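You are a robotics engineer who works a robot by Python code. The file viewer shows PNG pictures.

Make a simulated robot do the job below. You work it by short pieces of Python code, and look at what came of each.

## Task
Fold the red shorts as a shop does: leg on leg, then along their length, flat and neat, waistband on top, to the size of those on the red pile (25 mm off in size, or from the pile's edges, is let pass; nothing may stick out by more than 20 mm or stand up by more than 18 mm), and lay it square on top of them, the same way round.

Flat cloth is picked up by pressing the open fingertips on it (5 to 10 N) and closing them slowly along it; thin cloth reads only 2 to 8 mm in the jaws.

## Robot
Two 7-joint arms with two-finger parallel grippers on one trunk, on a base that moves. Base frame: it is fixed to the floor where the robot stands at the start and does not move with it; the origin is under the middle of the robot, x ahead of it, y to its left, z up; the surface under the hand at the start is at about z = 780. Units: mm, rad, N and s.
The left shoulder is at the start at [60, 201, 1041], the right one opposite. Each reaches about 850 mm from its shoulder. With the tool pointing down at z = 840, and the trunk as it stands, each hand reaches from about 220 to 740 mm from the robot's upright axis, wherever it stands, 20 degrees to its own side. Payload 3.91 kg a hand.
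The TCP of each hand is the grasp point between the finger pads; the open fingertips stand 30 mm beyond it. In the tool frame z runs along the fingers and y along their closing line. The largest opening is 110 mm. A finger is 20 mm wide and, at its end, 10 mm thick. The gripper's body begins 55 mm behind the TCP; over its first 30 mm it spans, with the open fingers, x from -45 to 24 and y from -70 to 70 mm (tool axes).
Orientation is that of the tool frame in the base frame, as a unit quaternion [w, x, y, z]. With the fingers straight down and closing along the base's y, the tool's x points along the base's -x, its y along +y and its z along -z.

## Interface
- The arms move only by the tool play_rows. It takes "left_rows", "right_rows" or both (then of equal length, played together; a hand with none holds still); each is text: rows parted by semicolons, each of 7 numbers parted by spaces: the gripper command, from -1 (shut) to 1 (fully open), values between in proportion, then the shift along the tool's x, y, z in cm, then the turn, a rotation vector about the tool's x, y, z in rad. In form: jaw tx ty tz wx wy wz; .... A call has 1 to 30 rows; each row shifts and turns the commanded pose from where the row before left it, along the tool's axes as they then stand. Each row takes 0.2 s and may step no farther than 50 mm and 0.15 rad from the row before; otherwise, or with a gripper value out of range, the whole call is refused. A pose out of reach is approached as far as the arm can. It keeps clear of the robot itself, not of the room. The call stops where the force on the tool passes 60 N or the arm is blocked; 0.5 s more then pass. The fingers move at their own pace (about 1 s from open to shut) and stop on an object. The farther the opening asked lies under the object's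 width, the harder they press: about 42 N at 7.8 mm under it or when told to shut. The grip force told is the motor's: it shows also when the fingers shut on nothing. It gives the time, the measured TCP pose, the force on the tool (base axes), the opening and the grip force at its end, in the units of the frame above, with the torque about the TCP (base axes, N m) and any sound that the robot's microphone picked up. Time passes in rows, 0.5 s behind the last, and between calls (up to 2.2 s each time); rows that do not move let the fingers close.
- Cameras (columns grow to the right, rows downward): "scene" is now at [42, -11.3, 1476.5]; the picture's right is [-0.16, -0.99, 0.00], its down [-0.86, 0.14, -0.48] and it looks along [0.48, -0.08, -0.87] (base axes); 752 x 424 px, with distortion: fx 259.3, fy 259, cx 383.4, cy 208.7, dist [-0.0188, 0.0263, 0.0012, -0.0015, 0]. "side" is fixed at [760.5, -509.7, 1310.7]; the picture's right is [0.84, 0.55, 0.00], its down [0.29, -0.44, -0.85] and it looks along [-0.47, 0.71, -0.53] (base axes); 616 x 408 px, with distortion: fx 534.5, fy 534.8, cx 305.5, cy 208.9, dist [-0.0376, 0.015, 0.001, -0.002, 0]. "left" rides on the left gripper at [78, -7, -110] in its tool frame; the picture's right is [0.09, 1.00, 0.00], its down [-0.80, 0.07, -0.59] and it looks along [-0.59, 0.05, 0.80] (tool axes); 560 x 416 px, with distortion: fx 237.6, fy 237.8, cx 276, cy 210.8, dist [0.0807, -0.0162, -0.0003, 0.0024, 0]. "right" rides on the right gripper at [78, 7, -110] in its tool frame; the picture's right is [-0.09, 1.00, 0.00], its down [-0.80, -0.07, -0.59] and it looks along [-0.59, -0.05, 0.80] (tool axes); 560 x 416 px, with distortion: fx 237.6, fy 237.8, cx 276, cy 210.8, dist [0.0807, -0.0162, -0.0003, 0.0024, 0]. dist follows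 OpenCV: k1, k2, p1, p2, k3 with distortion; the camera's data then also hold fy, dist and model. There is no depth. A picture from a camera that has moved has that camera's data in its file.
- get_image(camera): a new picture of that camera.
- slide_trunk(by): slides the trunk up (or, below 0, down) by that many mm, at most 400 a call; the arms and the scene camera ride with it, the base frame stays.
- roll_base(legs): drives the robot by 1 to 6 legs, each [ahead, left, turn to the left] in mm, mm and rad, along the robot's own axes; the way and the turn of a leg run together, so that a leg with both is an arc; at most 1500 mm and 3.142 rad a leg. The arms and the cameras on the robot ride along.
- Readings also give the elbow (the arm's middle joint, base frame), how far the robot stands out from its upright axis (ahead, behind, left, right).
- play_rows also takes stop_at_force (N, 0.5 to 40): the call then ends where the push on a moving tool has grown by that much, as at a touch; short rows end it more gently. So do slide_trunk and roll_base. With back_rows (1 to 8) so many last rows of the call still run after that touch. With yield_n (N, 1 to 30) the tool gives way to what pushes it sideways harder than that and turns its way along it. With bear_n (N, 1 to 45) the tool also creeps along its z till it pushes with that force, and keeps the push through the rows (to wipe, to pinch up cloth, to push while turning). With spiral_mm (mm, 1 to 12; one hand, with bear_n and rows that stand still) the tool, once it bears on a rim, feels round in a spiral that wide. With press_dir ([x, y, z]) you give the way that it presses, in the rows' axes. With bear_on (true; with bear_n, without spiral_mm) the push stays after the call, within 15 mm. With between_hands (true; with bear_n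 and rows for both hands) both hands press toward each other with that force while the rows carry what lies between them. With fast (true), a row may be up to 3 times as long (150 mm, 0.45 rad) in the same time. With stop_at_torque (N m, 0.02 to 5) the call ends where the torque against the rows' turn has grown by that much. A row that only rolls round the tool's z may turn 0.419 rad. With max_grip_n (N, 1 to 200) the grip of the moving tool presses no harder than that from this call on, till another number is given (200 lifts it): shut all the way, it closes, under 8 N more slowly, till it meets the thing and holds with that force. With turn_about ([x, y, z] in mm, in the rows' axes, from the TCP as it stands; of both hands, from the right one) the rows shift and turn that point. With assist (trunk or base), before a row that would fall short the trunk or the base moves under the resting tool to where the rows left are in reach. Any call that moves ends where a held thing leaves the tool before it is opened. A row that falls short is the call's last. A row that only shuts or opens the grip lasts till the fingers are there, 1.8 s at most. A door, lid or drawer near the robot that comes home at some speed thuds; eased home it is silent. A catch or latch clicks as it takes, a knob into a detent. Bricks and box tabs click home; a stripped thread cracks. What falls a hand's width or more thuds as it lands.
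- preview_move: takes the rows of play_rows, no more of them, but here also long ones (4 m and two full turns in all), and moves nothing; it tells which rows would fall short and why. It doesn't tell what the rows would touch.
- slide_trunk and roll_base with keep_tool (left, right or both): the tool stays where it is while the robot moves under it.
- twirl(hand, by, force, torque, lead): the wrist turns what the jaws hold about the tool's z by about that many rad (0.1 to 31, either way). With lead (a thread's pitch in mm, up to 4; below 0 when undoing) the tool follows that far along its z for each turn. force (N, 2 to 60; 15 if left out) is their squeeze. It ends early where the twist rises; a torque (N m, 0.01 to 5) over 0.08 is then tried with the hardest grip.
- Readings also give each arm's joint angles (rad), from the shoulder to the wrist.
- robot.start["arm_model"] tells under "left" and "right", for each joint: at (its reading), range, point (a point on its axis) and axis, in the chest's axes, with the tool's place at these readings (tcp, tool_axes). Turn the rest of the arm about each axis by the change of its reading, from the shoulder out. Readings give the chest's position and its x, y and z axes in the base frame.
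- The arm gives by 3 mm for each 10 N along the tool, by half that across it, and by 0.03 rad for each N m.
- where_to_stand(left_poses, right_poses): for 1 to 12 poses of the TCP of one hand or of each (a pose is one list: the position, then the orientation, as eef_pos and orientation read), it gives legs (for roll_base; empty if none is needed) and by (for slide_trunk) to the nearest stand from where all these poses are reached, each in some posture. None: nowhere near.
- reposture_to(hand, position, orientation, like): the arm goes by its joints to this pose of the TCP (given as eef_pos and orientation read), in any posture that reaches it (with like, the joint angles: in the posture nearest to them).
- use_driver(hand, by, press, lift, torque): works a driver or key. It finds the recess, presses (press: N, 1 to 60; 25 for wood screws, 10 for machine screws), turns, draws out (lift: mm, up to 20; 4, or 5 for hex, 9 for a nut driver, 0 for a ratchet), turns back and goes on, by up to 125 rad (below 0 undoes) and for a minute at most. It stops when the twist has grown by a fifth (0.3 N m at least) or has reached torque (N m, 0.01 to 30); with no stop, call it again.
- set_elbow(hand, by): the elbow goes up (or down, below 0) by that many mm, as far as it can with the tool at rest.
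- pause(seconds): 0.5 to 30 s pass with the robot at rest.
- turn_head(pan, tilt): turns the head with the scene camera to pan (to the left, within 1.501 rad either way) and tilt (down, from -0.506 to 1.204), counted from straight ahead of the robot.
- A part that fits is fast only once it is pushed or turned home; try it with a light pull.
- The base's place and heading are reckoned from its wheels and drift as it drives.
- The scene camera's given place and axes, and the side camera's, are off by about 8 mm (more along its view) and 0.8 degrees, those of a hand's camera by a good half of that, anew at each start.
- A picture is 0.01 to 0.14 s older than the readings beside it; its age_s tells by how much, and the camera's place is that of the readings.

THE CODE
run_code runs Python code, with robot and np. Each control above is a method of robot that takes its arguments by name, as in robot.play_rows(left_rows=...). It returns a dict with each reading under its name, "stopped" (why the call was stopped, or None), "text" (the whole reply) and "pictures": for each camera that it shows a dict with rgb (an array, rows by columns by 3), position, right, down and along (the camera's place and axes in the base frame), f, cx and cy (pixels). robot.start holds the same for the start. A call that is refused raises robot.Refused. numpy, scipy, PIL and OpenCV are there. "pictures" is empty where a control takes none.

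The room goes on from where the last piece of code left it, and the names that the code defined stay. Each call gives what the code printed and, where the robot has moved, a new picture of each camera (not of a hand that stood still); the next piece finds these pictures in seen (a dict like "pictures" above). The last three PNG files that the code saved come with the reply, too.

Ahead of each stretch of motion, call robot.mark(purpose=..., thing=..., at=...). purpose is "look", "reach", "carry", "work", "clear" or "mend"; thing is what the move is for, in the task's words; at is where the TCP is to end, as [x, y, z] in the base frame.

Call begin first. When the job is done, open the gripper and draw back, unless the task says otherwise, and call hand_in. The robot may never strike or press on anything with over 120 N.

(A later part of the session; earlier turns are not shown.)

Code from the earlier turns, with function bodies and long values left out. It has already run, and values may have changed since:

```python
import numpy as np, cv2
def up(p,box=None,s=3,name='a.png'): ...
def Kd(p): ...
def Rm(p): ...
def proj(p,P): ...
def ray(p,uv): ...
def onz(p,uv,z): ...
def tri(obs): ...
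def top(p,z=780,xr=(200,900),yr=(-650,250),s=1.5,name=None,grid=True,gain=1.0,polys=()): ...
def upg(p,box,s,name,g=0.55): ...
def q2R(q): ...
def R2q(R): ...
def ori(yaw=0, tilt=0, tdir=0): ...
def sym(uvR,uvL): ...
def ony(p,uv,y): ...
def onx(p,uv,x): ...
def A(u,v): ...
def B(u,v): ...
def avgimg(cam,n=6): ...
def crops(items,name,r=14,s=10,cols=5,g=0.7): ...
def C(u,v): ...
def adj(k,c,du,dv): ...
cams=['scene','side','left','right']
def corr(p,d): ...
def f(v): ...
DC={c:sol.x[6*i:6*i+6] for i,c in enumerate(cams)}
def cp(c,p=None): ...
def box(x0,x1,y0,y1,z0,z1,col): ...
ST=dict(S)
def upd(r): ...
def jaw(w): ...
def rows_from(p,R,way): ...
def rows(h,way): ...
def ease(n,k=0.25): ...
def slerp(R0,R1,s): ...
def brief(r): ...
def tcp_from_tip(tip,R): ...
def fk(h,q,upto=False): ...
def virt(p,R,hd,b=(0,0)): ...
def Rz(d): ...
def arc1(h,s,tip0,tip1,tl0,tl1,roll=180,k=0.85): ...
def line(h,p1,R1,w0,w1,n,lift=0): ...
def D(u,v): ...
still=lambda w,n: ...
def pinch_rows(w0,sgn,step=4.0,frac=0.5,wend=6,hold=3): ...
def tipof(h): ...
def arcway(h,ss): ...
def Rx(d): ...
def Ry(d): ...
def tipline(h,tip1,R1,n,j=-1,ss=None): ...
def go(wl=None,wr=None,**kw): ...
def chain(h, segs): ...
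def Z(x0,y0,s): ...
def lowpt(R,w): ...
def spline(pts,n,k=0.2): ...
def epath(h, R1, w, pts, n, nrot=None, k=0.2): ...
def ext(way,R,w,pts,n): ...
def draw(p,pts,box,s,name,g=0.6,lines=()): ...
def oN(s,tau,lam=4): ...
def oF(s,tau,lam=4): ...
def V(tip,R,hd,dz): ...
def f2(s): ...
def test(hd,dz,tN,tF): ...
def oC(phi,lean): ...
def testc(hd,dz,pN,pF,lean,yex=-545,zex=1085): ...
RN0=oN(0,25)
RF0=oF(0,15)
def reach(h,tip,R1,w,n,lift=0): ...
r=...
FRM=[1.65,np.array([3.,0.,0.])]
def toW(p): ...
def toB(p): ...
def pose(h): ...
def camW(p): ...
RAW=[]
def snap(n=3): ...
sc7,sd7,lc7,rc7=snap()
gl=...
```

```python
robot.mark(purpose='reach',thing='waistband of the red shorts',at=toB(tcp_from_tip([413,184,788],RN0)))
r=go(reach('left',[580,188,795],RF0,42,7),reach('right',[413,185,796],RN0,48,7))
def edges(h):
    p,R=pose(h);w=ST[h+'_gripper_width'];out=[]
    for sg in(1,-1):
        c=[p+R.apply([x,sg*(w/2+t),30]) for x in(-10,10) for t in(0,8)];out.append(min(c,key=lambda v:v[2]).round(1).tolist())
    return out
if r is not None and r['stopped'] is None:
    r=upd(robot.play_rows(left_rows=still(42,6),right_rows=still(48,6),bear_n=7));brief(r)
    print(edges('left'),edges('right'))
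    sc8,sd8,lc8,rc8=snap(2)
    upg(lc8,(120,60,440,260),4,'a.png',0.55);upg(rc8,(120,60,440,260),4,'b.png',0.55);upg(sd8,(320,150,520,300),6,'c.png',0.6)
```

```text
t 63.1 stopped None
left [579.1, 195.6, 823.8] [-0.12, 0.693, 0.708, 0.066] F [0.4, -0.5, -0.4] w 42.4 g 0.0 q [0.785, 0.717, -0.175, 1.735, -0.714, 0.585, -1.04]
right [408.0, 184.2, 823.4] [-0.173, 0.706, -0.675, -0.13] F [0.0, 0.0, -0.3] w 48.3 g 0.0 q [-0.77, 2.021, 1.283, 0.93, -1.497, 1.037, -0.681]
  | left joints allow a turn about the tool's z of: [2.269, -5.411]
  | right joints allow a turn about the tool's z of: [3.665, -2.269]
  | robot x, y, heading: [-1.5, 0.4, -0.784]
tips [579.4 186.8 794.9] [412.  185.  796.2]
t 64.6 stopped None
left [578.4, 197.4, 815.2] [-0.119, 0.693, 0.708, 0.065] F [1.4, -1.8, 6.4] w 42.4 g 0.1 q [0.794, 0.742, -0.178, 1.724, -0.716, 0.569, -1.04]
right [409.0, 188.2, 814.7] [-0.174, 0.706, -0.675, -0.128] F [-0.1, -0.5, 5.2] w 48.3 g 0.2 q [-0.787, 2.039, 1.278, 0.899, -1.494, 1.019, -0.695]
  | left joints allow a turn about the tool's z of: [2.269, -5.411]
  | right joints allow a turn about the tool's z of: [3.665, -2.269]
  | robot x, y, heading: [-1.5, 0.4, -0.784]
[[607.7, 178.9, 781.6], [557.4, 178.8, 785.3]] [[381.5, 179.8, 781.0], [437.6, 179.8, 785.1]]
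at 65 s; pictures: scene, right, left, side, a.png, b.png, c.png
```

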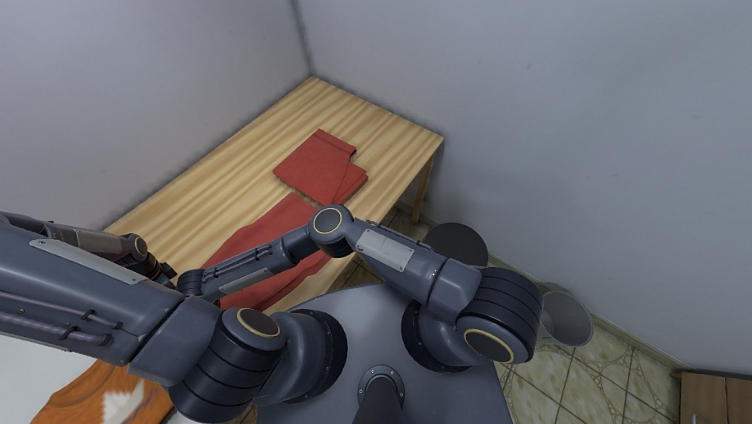

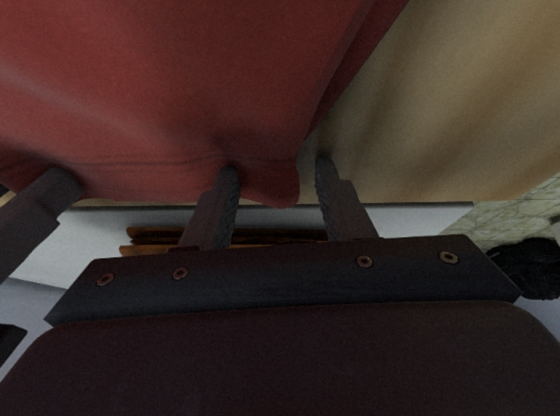

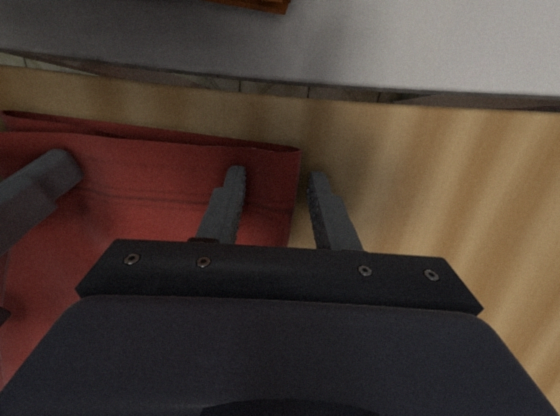

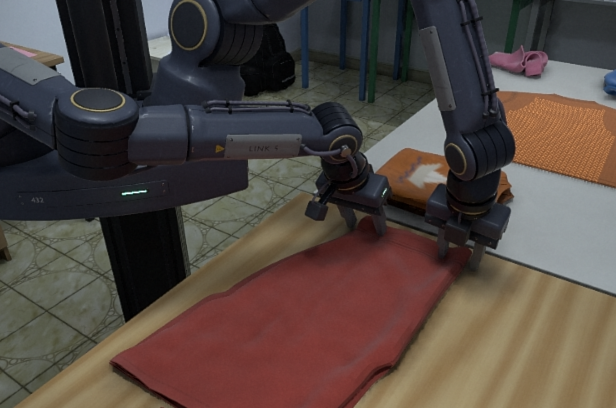

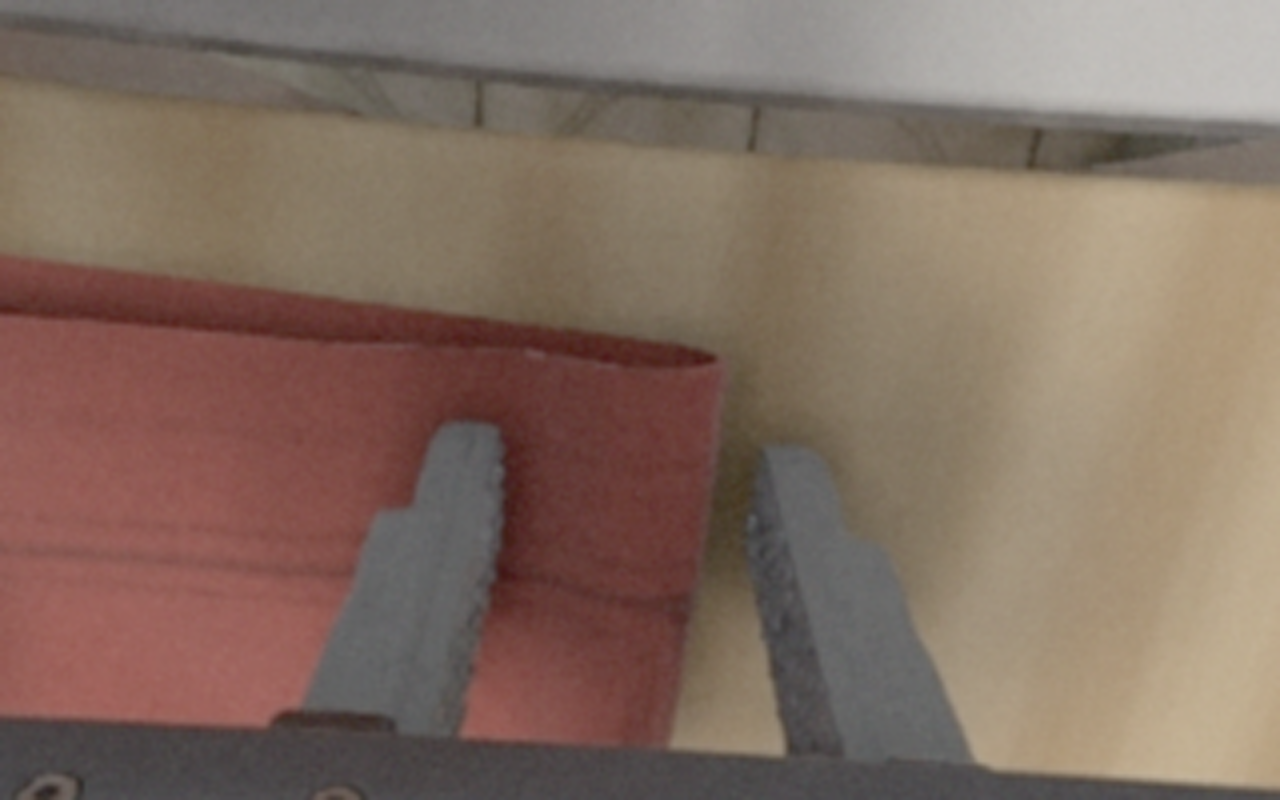

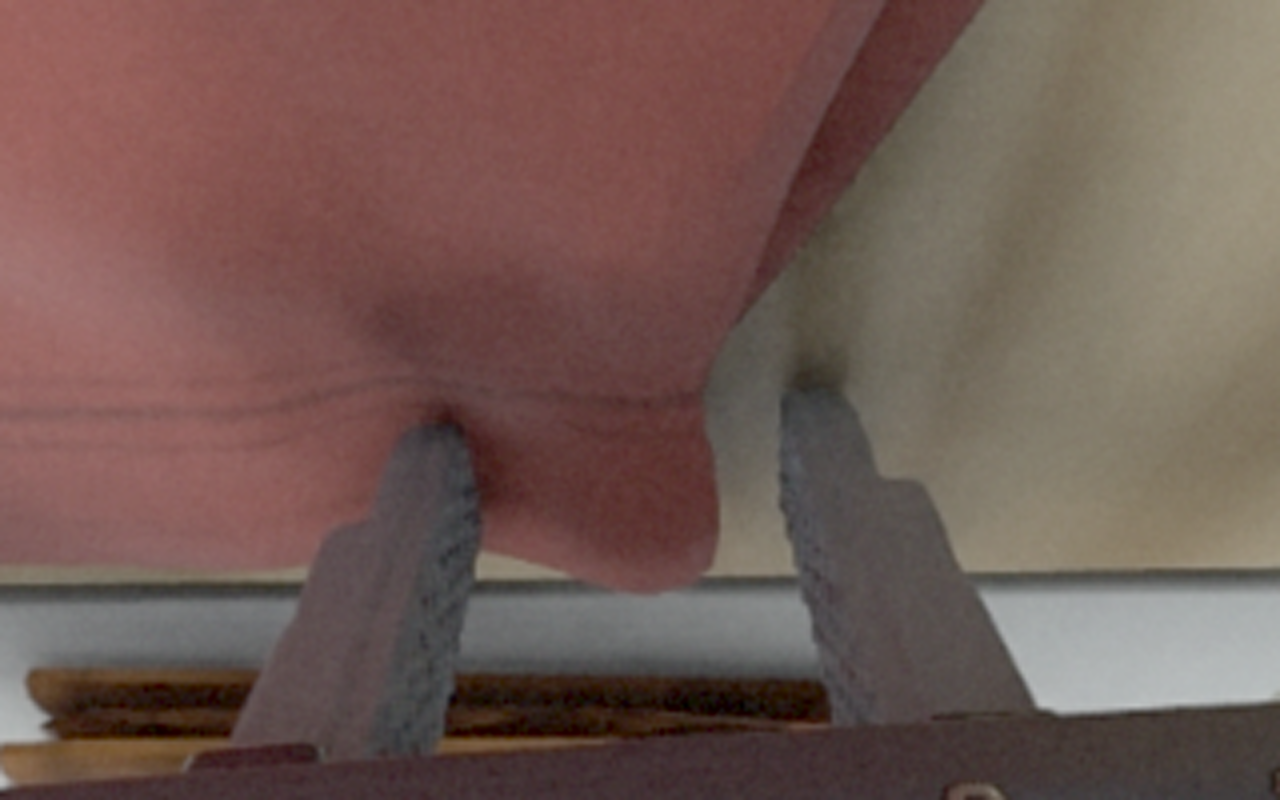

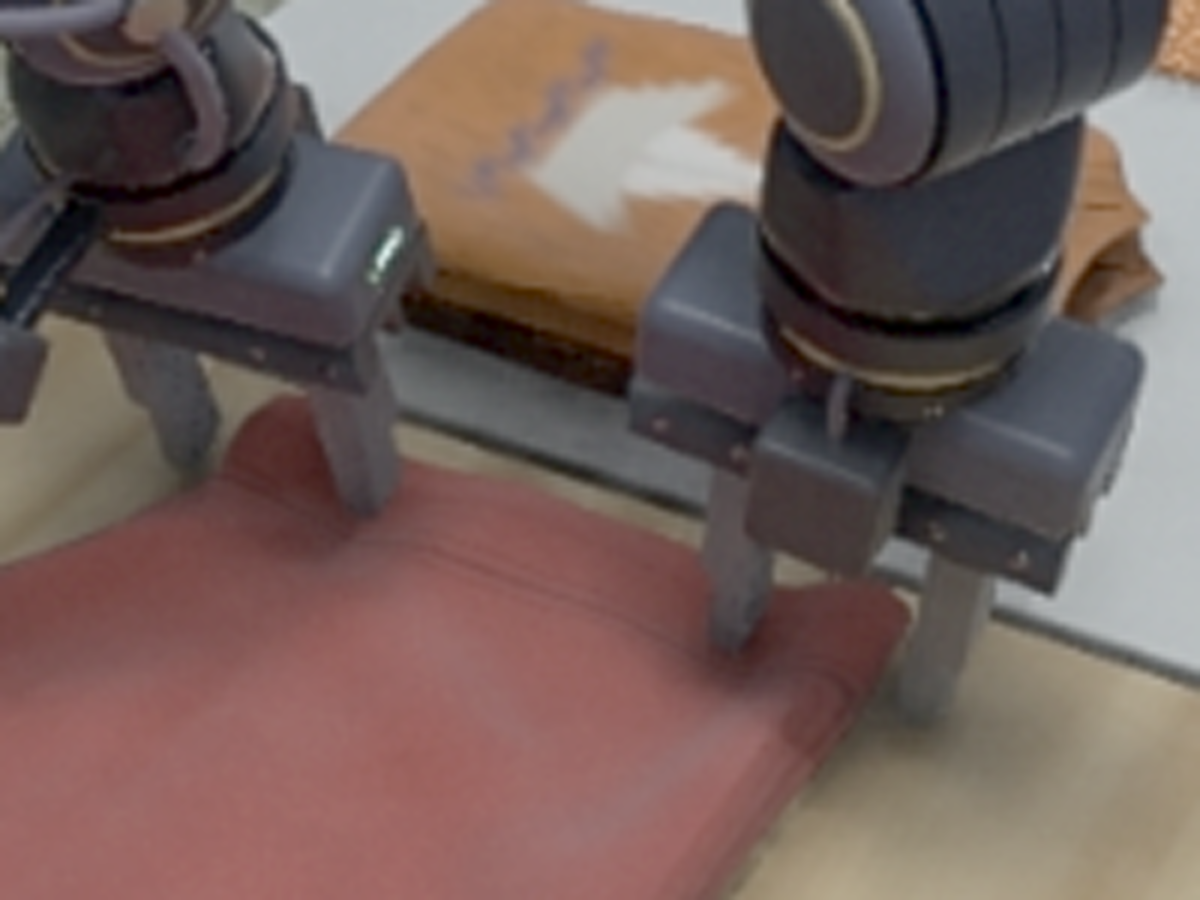

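```python
print(pose('left')[1].apply([0,1,0]),pose('right')[1].apply([0,1,0]))
def pinch_n(w0,sgn,n,wend=7,frac=0.5,hold=4):
    w1=wend+4;step=(w0-w1)/n;out=[]
    for i in range(n): out.append('%.4f 0 %.3f 0 0 0 0'%(jaw(w0-step*(i+1)),sgn*step*frac/10))
    out.append('-1 0 %.3f 0 0 0 0'%(sgn*4*frac/10));out+=['-1 0 0 0 0 0 0']*hold
    return '; '.join(out)
r=upd(robot.play_rows(left_rows=pinch_n(42,-1,9),right_rows=pinch_n(48,-1,9),bear_n=7));brief(r)
print(tipof('left'),tipof('right'))
sc8,sd8,lc8,rc8=snap(2)
upg(lc8,(120,60,440,260),4,'a.png',0.55);upg(rc8,(120,60,440,260),4,'b.png',0.55);upg(sd8,(320,150,520,300),6,'c.png',0.6)
```

```text
[ 0.99733665  0.00223779 -0.07290136] [-9.97343952e-01 -1.80765115e-04 -7.28354856e-02]
t 67.5 stopped None
left [561.9, 197.8, 816.2] [-0.117, 0.693, 0.708, 0.068] F [2.6, -0.4, 7.1] w 5.1 g 42.5 q [0.773, 0.721, -0.211, 1.794, -0.747, 0.515, -0.998]
right [429.3, 189.5, 816.0] [-0.177, 0.705, -0.674, -0.132] F [-2.0, -0.5, 6.7] w 5.1 g 42.4 q [-0.838, 2.047, 1.312, 0.768, -1.442, 1.033, -0.794]
  | left joints allow a turn about the tool's z of: [2.269, -5.411]
  | right joints allow a turn about the tool's z of: [3.84, -2.094]
  | robot x, y, heading: [-1.5, 0.5, -0.784]
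[562.44479452 189.4383879  787.29897122] [433.5225064  189.92040812 788.92502205]
at 68 s; pictures: scene, right, left, side, a.png, b.png, c.png
```

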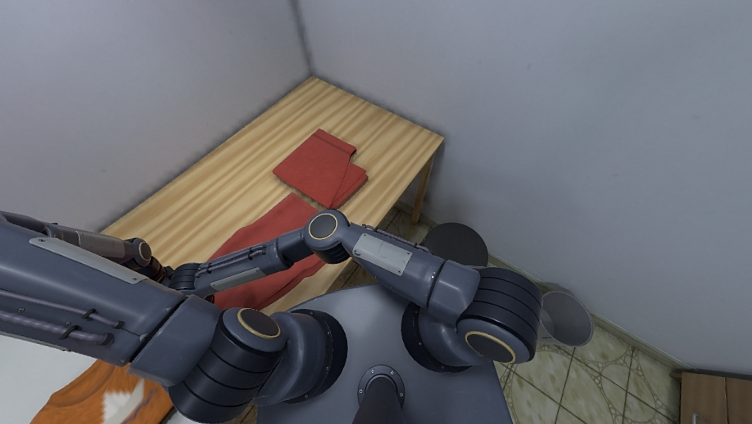

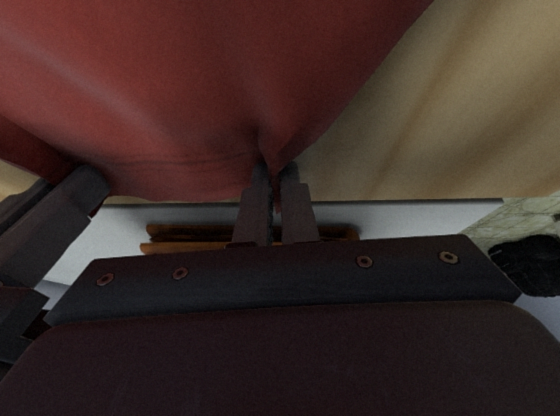

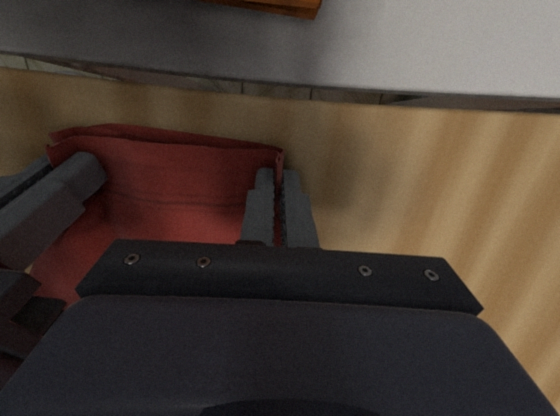

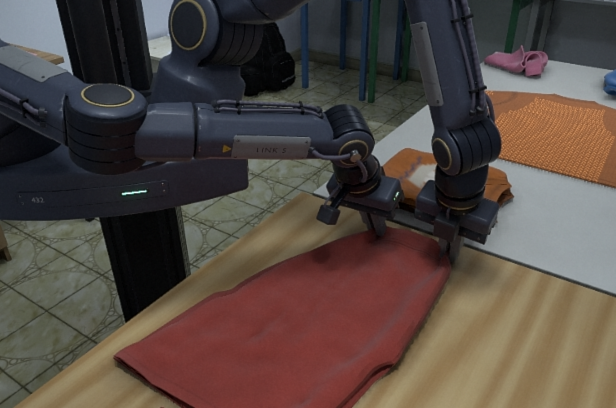

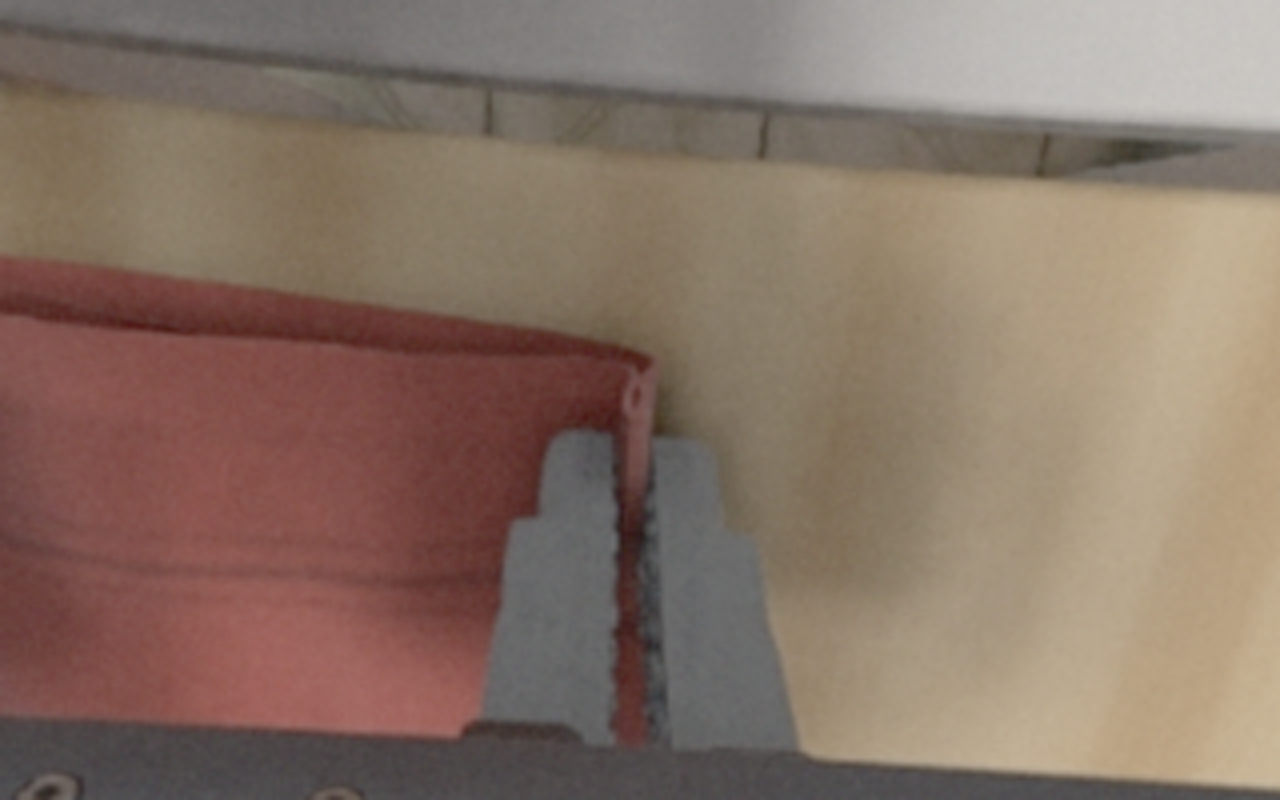

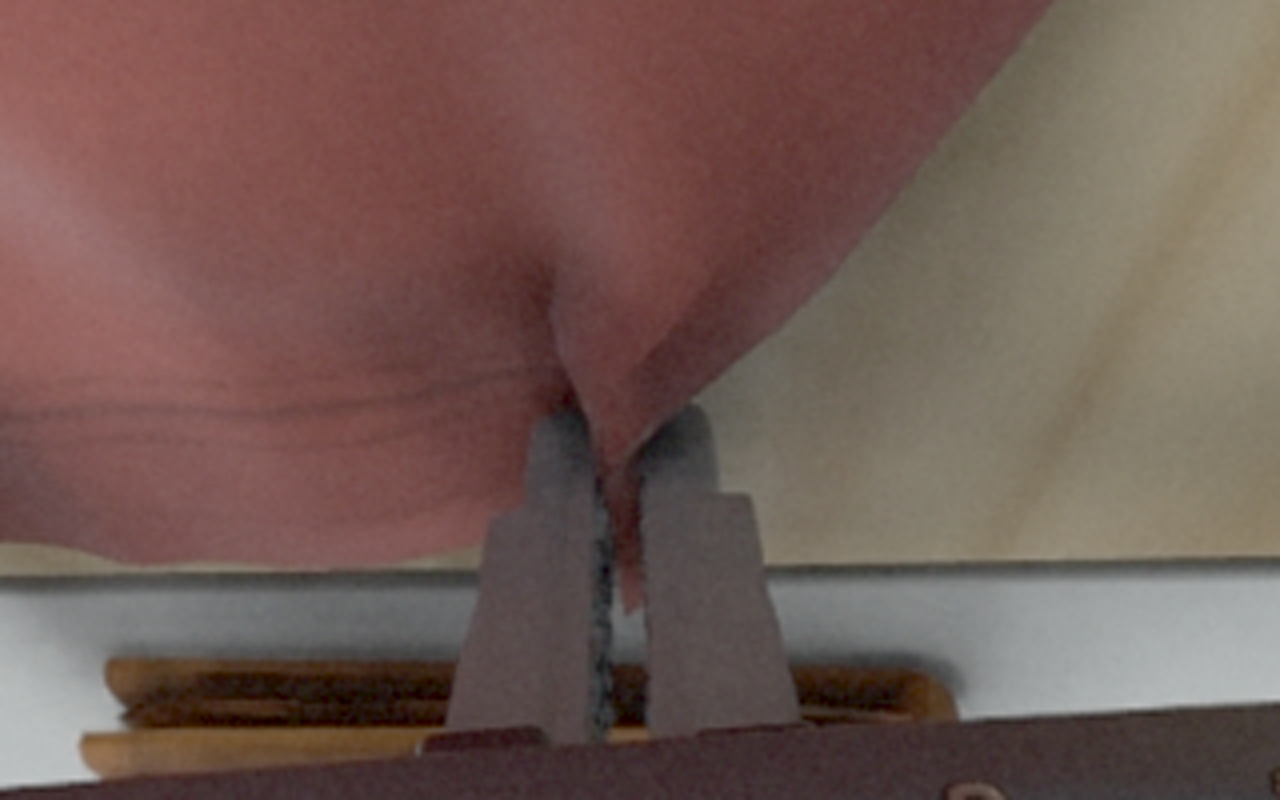

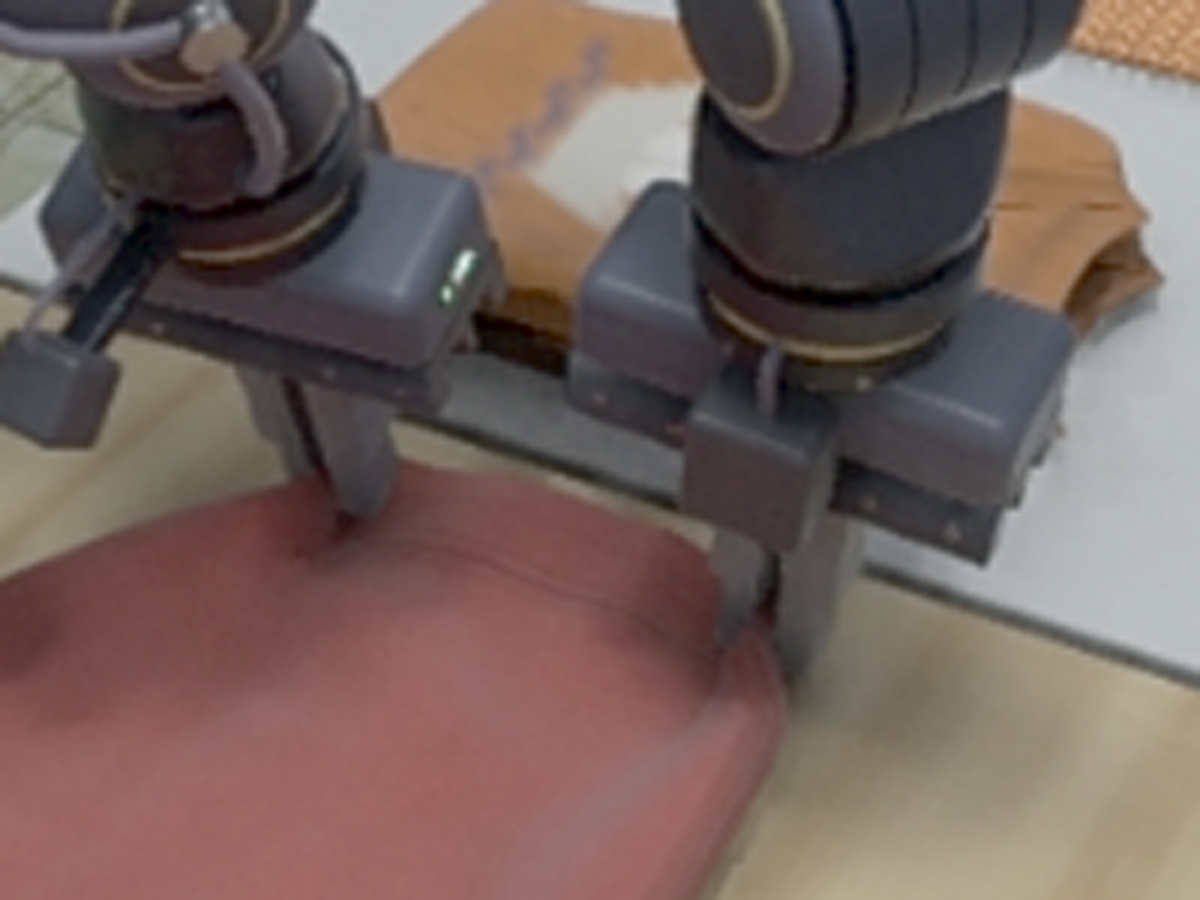

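```python
from scipy.interpolate import PchipInterpolator
F2=PchipInterpolator([0,0.08,0.22,0.37,0.5,0.65,0.83,1],np.array([[190,788],[172,848],[106,942],[25,997],[-55,1012],[-135,975],[-228,903],[-306,834]],float))
def f2way(h,ss):
    out=[]
    for s in ss:
        y,z=F2(s);m=np.sin(np.pi*s)
        if h=='left': R=oF(s,15+5*s-3*m,4+2*m);tip=[562.4-2*m,y,z]
        else: R=oN(s,25-5*s-8*m,4+2*m);tip=[433.5+2*m,y,z+1]
        out.append((tcp_from_tip(tip,R),R,-1))
    return out
full=np.linspace(0,1,29)[1:]
print(robot.preview_move(left_rows=rows('left',f2way('left',full)),right_rows=rows('right',f2way('right',full)))['text'])
robot.mark(purpose='work',thing='red shorts, fold along their length',at=toB(f2way('right',[1])[0][0]))
ss=0.5*ease(17,0.2)
r=go(f2way('left',ss),f2way('right',ss))
sc9,sd9,lc9,rc9=snap(2)
```

```text
every row is in reach
t 71.5 stopped None
left [569.2, -39.4, 1038.3] [-0.194, -0.011, 0.981, -0.003] F [-14.8, -0.6, -0.7] w 4.9 g 42.0 q [0.264, 0.522, -0.204, 1.429, -0.066, 1.412, 0.424]
right [434.1, -43.2, 1040.3] [0.187, -0.015, 0.982, 0.002] F [15.2, 1.0, -1.0] w 4.9 g 41.8 q [-0.539, 1.248, 0.991, 1.436, -1.379, 1.206, 1.007]
  | left joints allow a turn about the tool's z of: [4.189, -2.967]
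  | right joints allow a turn about the tool's z of: [2.094, -4.014]
  | robot x, y, heading: [-1.5, 0.5, -0.784]
tips [ 553.4  -55.7 1010.6] [ 440.7  -55.6 1012.4]
at 71 s; pictures: scene, right, left, side
```

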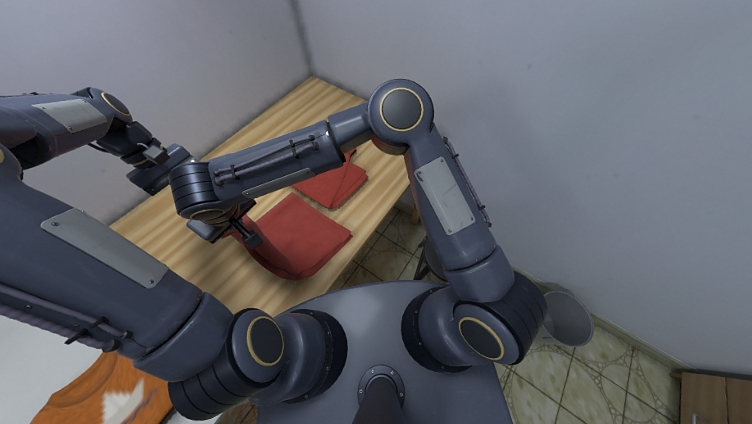

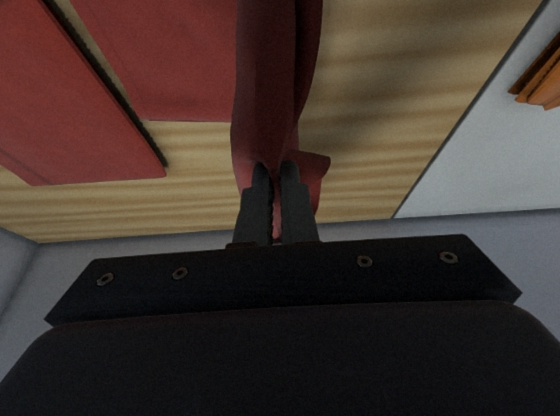

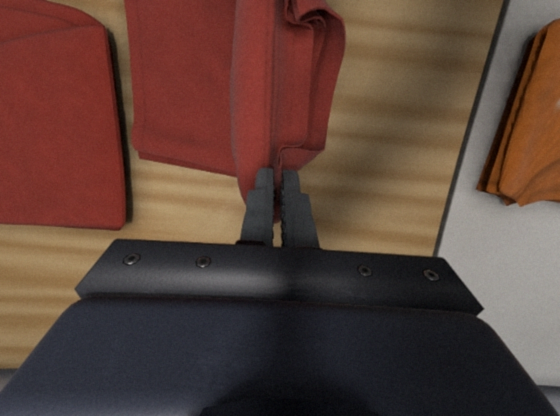

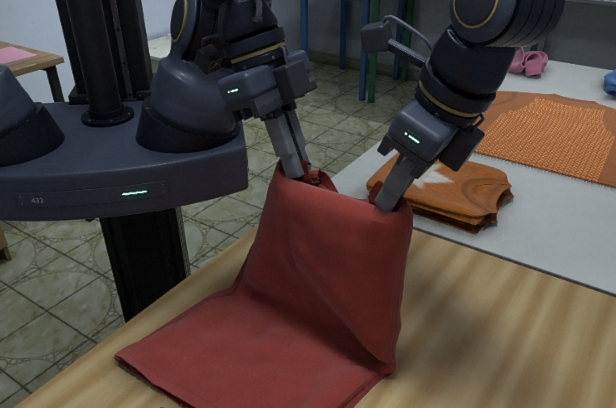

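```python
upg(sd9,(200,90,480,400),4,'a.png',0.6);upg(lc9,(170,0,400,250),5,'b.png',0.6);upg(rc9,(170,0,400,250),5,'c.png',0.5)
```

```text
at 71 s; pictures: a.png, b.png, c.png
```

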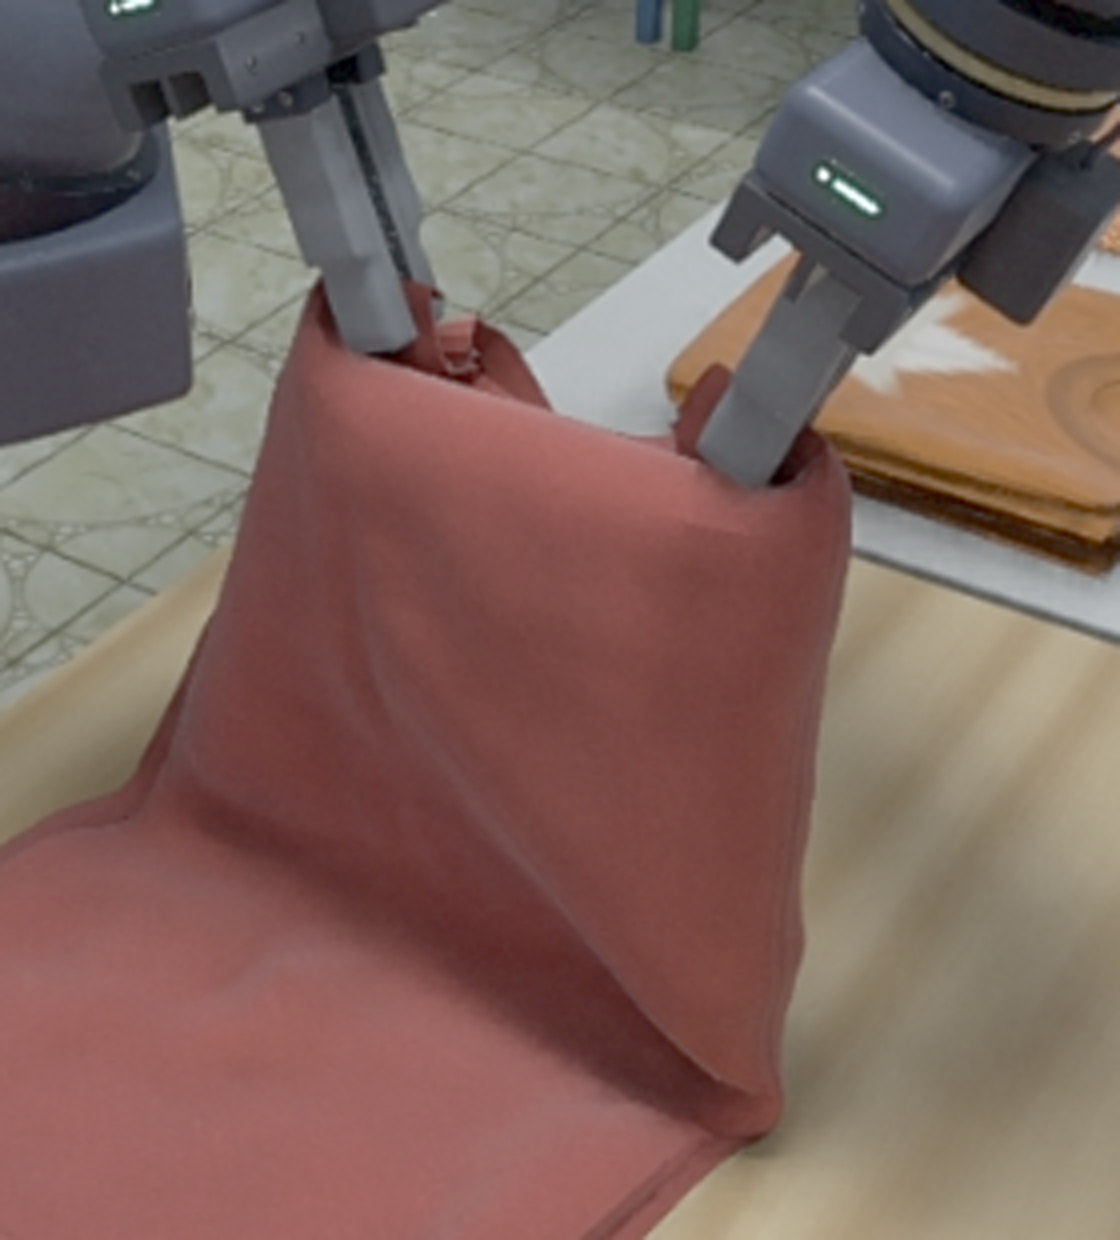

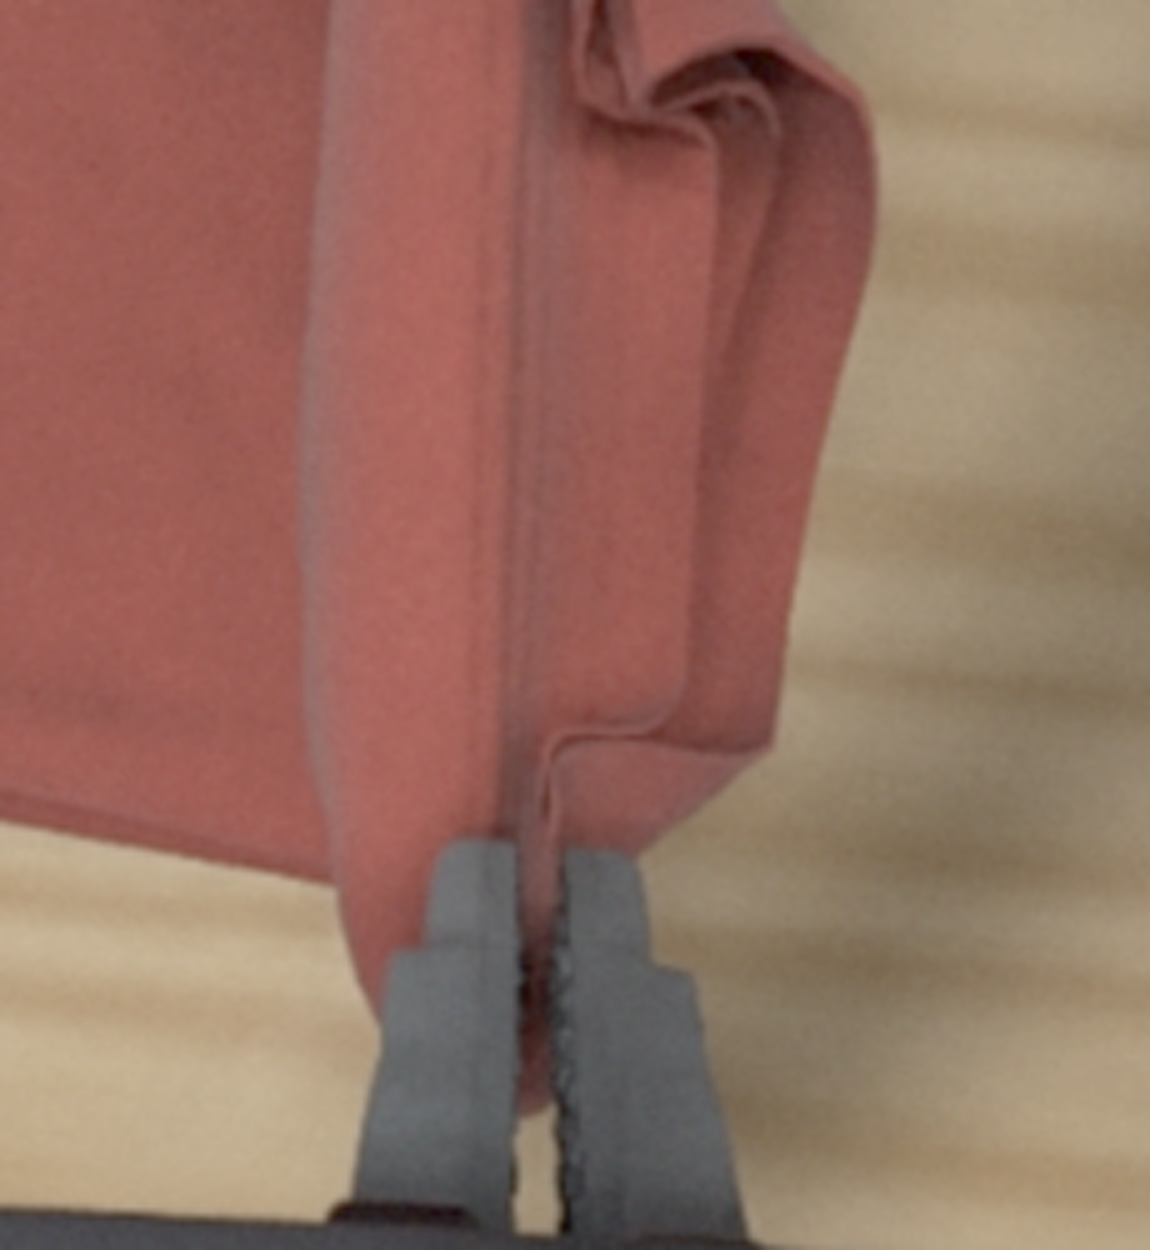

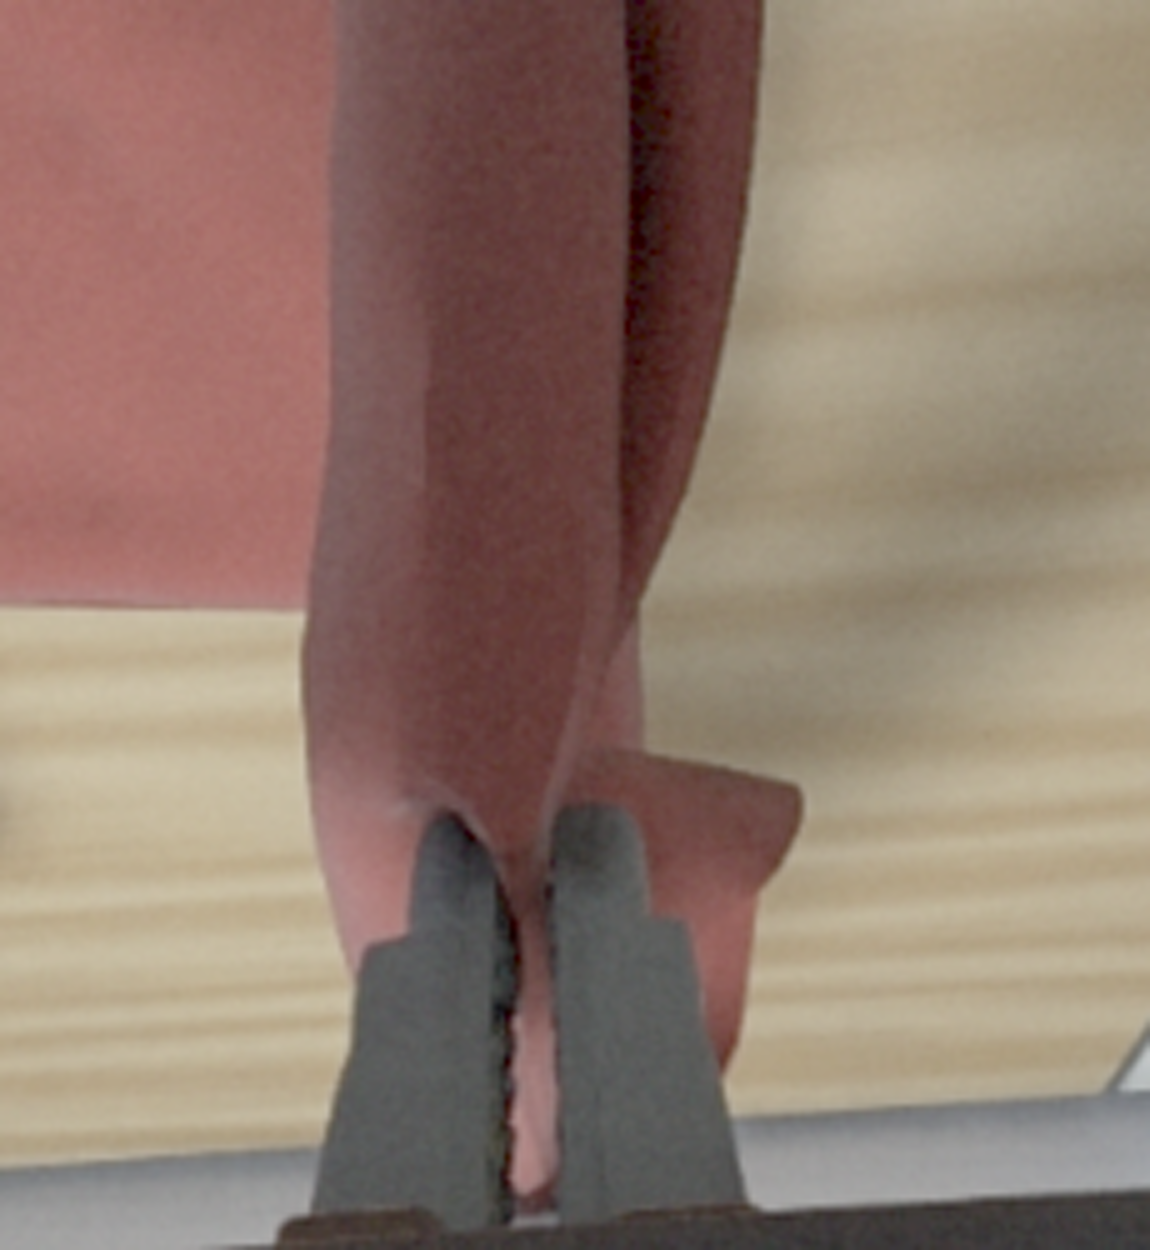

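```python
gap=PchipInterpolator([0.5,0.56,0.7,0.85,1.0],[110,100,103,114,124])
def f2way(h,ss):
    out=[]
    for s in ss:
        y,z=F2(s);m=np.sin(np.pi*s);g=float(gap(s))/2
        if h=='left': R=oF(s,15+5*s-3*m,4+3*m+3*(s-0.5)*2);tip=[498+g,y,z]
        else: R=oN(s,25-5*s-8*m,4+3*m+3*(s-0.5)*2);tip=[498-g,y,z+1]
        out.append((tcp_from_tip(tip,R),R,-1))
    return out
full=np.linspace(0.5,1,15)[1:]
print(robot.preview_move(left_rows=rows('left',f2way('left',full)),right_rows=rows('right',f2way('right',full)))['text'])
ss=0.5+0.36*ease(14,0.25)
r=go(f2way('left',ss),f2way('right',ss));print(F2(0.86),gap(0.86))
sc9,sd9,lc9,rc9=snap(2)
upg(sd9,(60,150,440,408),3.6,'a.png',0.6)
```

```text
every row is in reach
t 74.8 stopped None
left [573.6, -218.0, 917.7] [-0.19, -0.54, 0.818, -0.049] F [-17.0, 0.0, -0.4] w 5.4 g 42.1 q [0.075, 0.888, -0.295, 1.346, 0.34, 0.946, 1.485]
right [441.2, -221.4, 920.9] [0.186, 0.52, 0.833, -0.043] F [17.2, -0.1, -0.7] w 5.4 g 42.5 q [-0.356, 1.3, 0.686, 1.459, -1.518, 1.129, 2.002]
  | left joints allow a turn about the tool's z of: [5.236, -1.745]
  | right joints allow a turn about the tool's z of: [1.047, -4.887]
  | robot x, y, heading: [-1.5, 0.5, -0.784]
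tips [ 556.1 -242.7  890. ] [ 439.4 -242.1  893.1]
[-242.43516239  890.89569427] 114.6963950617284
at 75 s; pictures: scene, right, left, side, a.png
```

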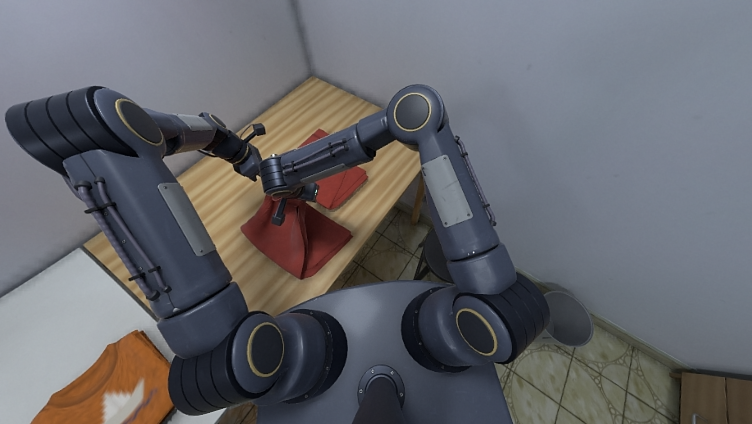

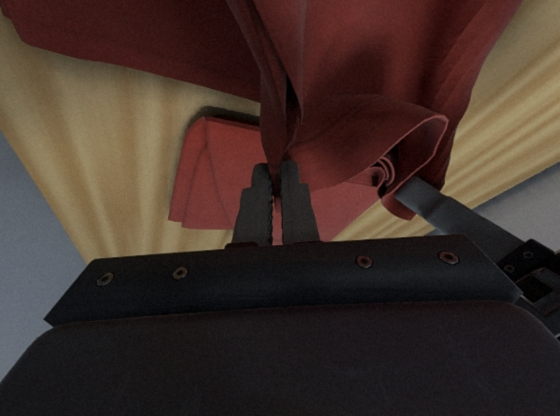

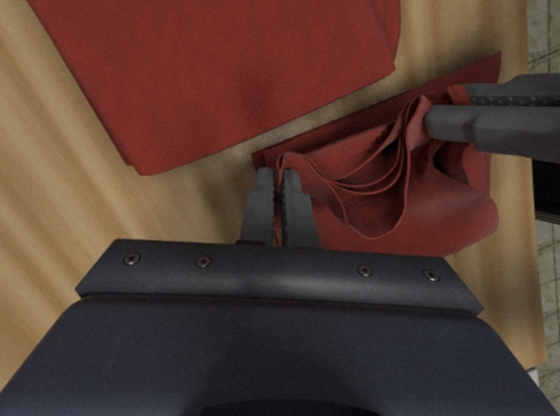

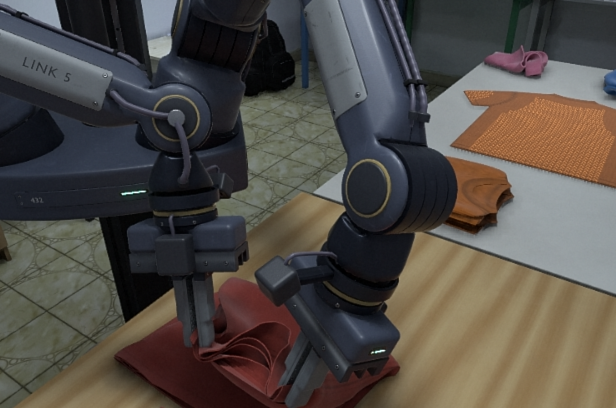

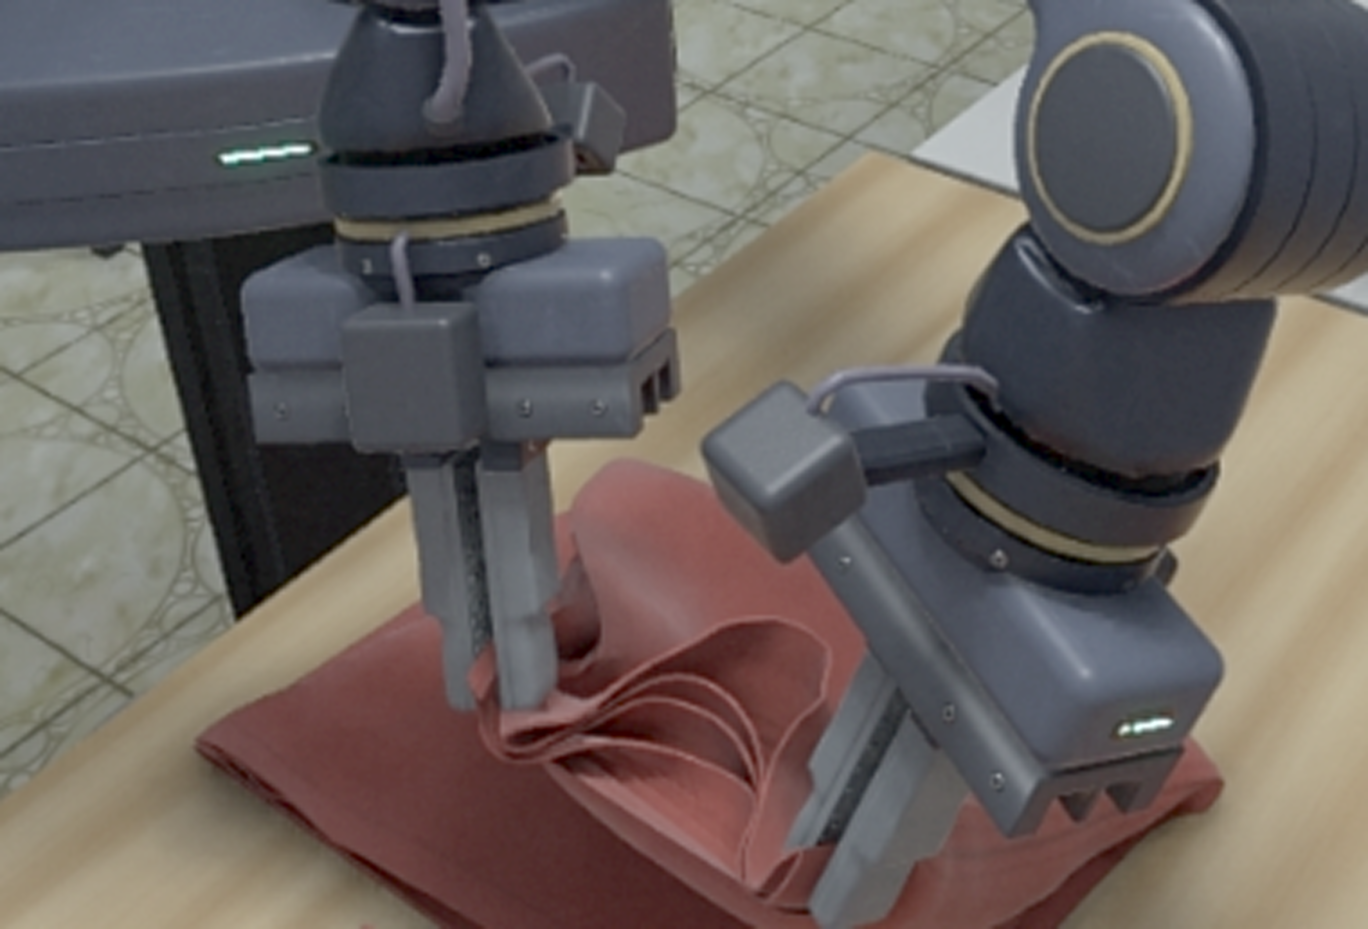

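```python
scA,sdA,lcA,rcA=[corr(RAW[-2][c],DC[c]) if c=='side' else camW(corr(RAW[-2][c],DC[c])) for c in cams]  # apex
scB,sdB,lcB,rcB=sc9,sd9,lc9,rc9
upg(lcA,(0,0,250,250),5,'a.png',0.6);upg(rcA,(0,0,250,260),5,'b.png',0.6);upg(lcB,(0,0,540,200),2.7,'c.png',0.6)
```

```text
at 75 s; pictures: a.png, b.png, c.png
```

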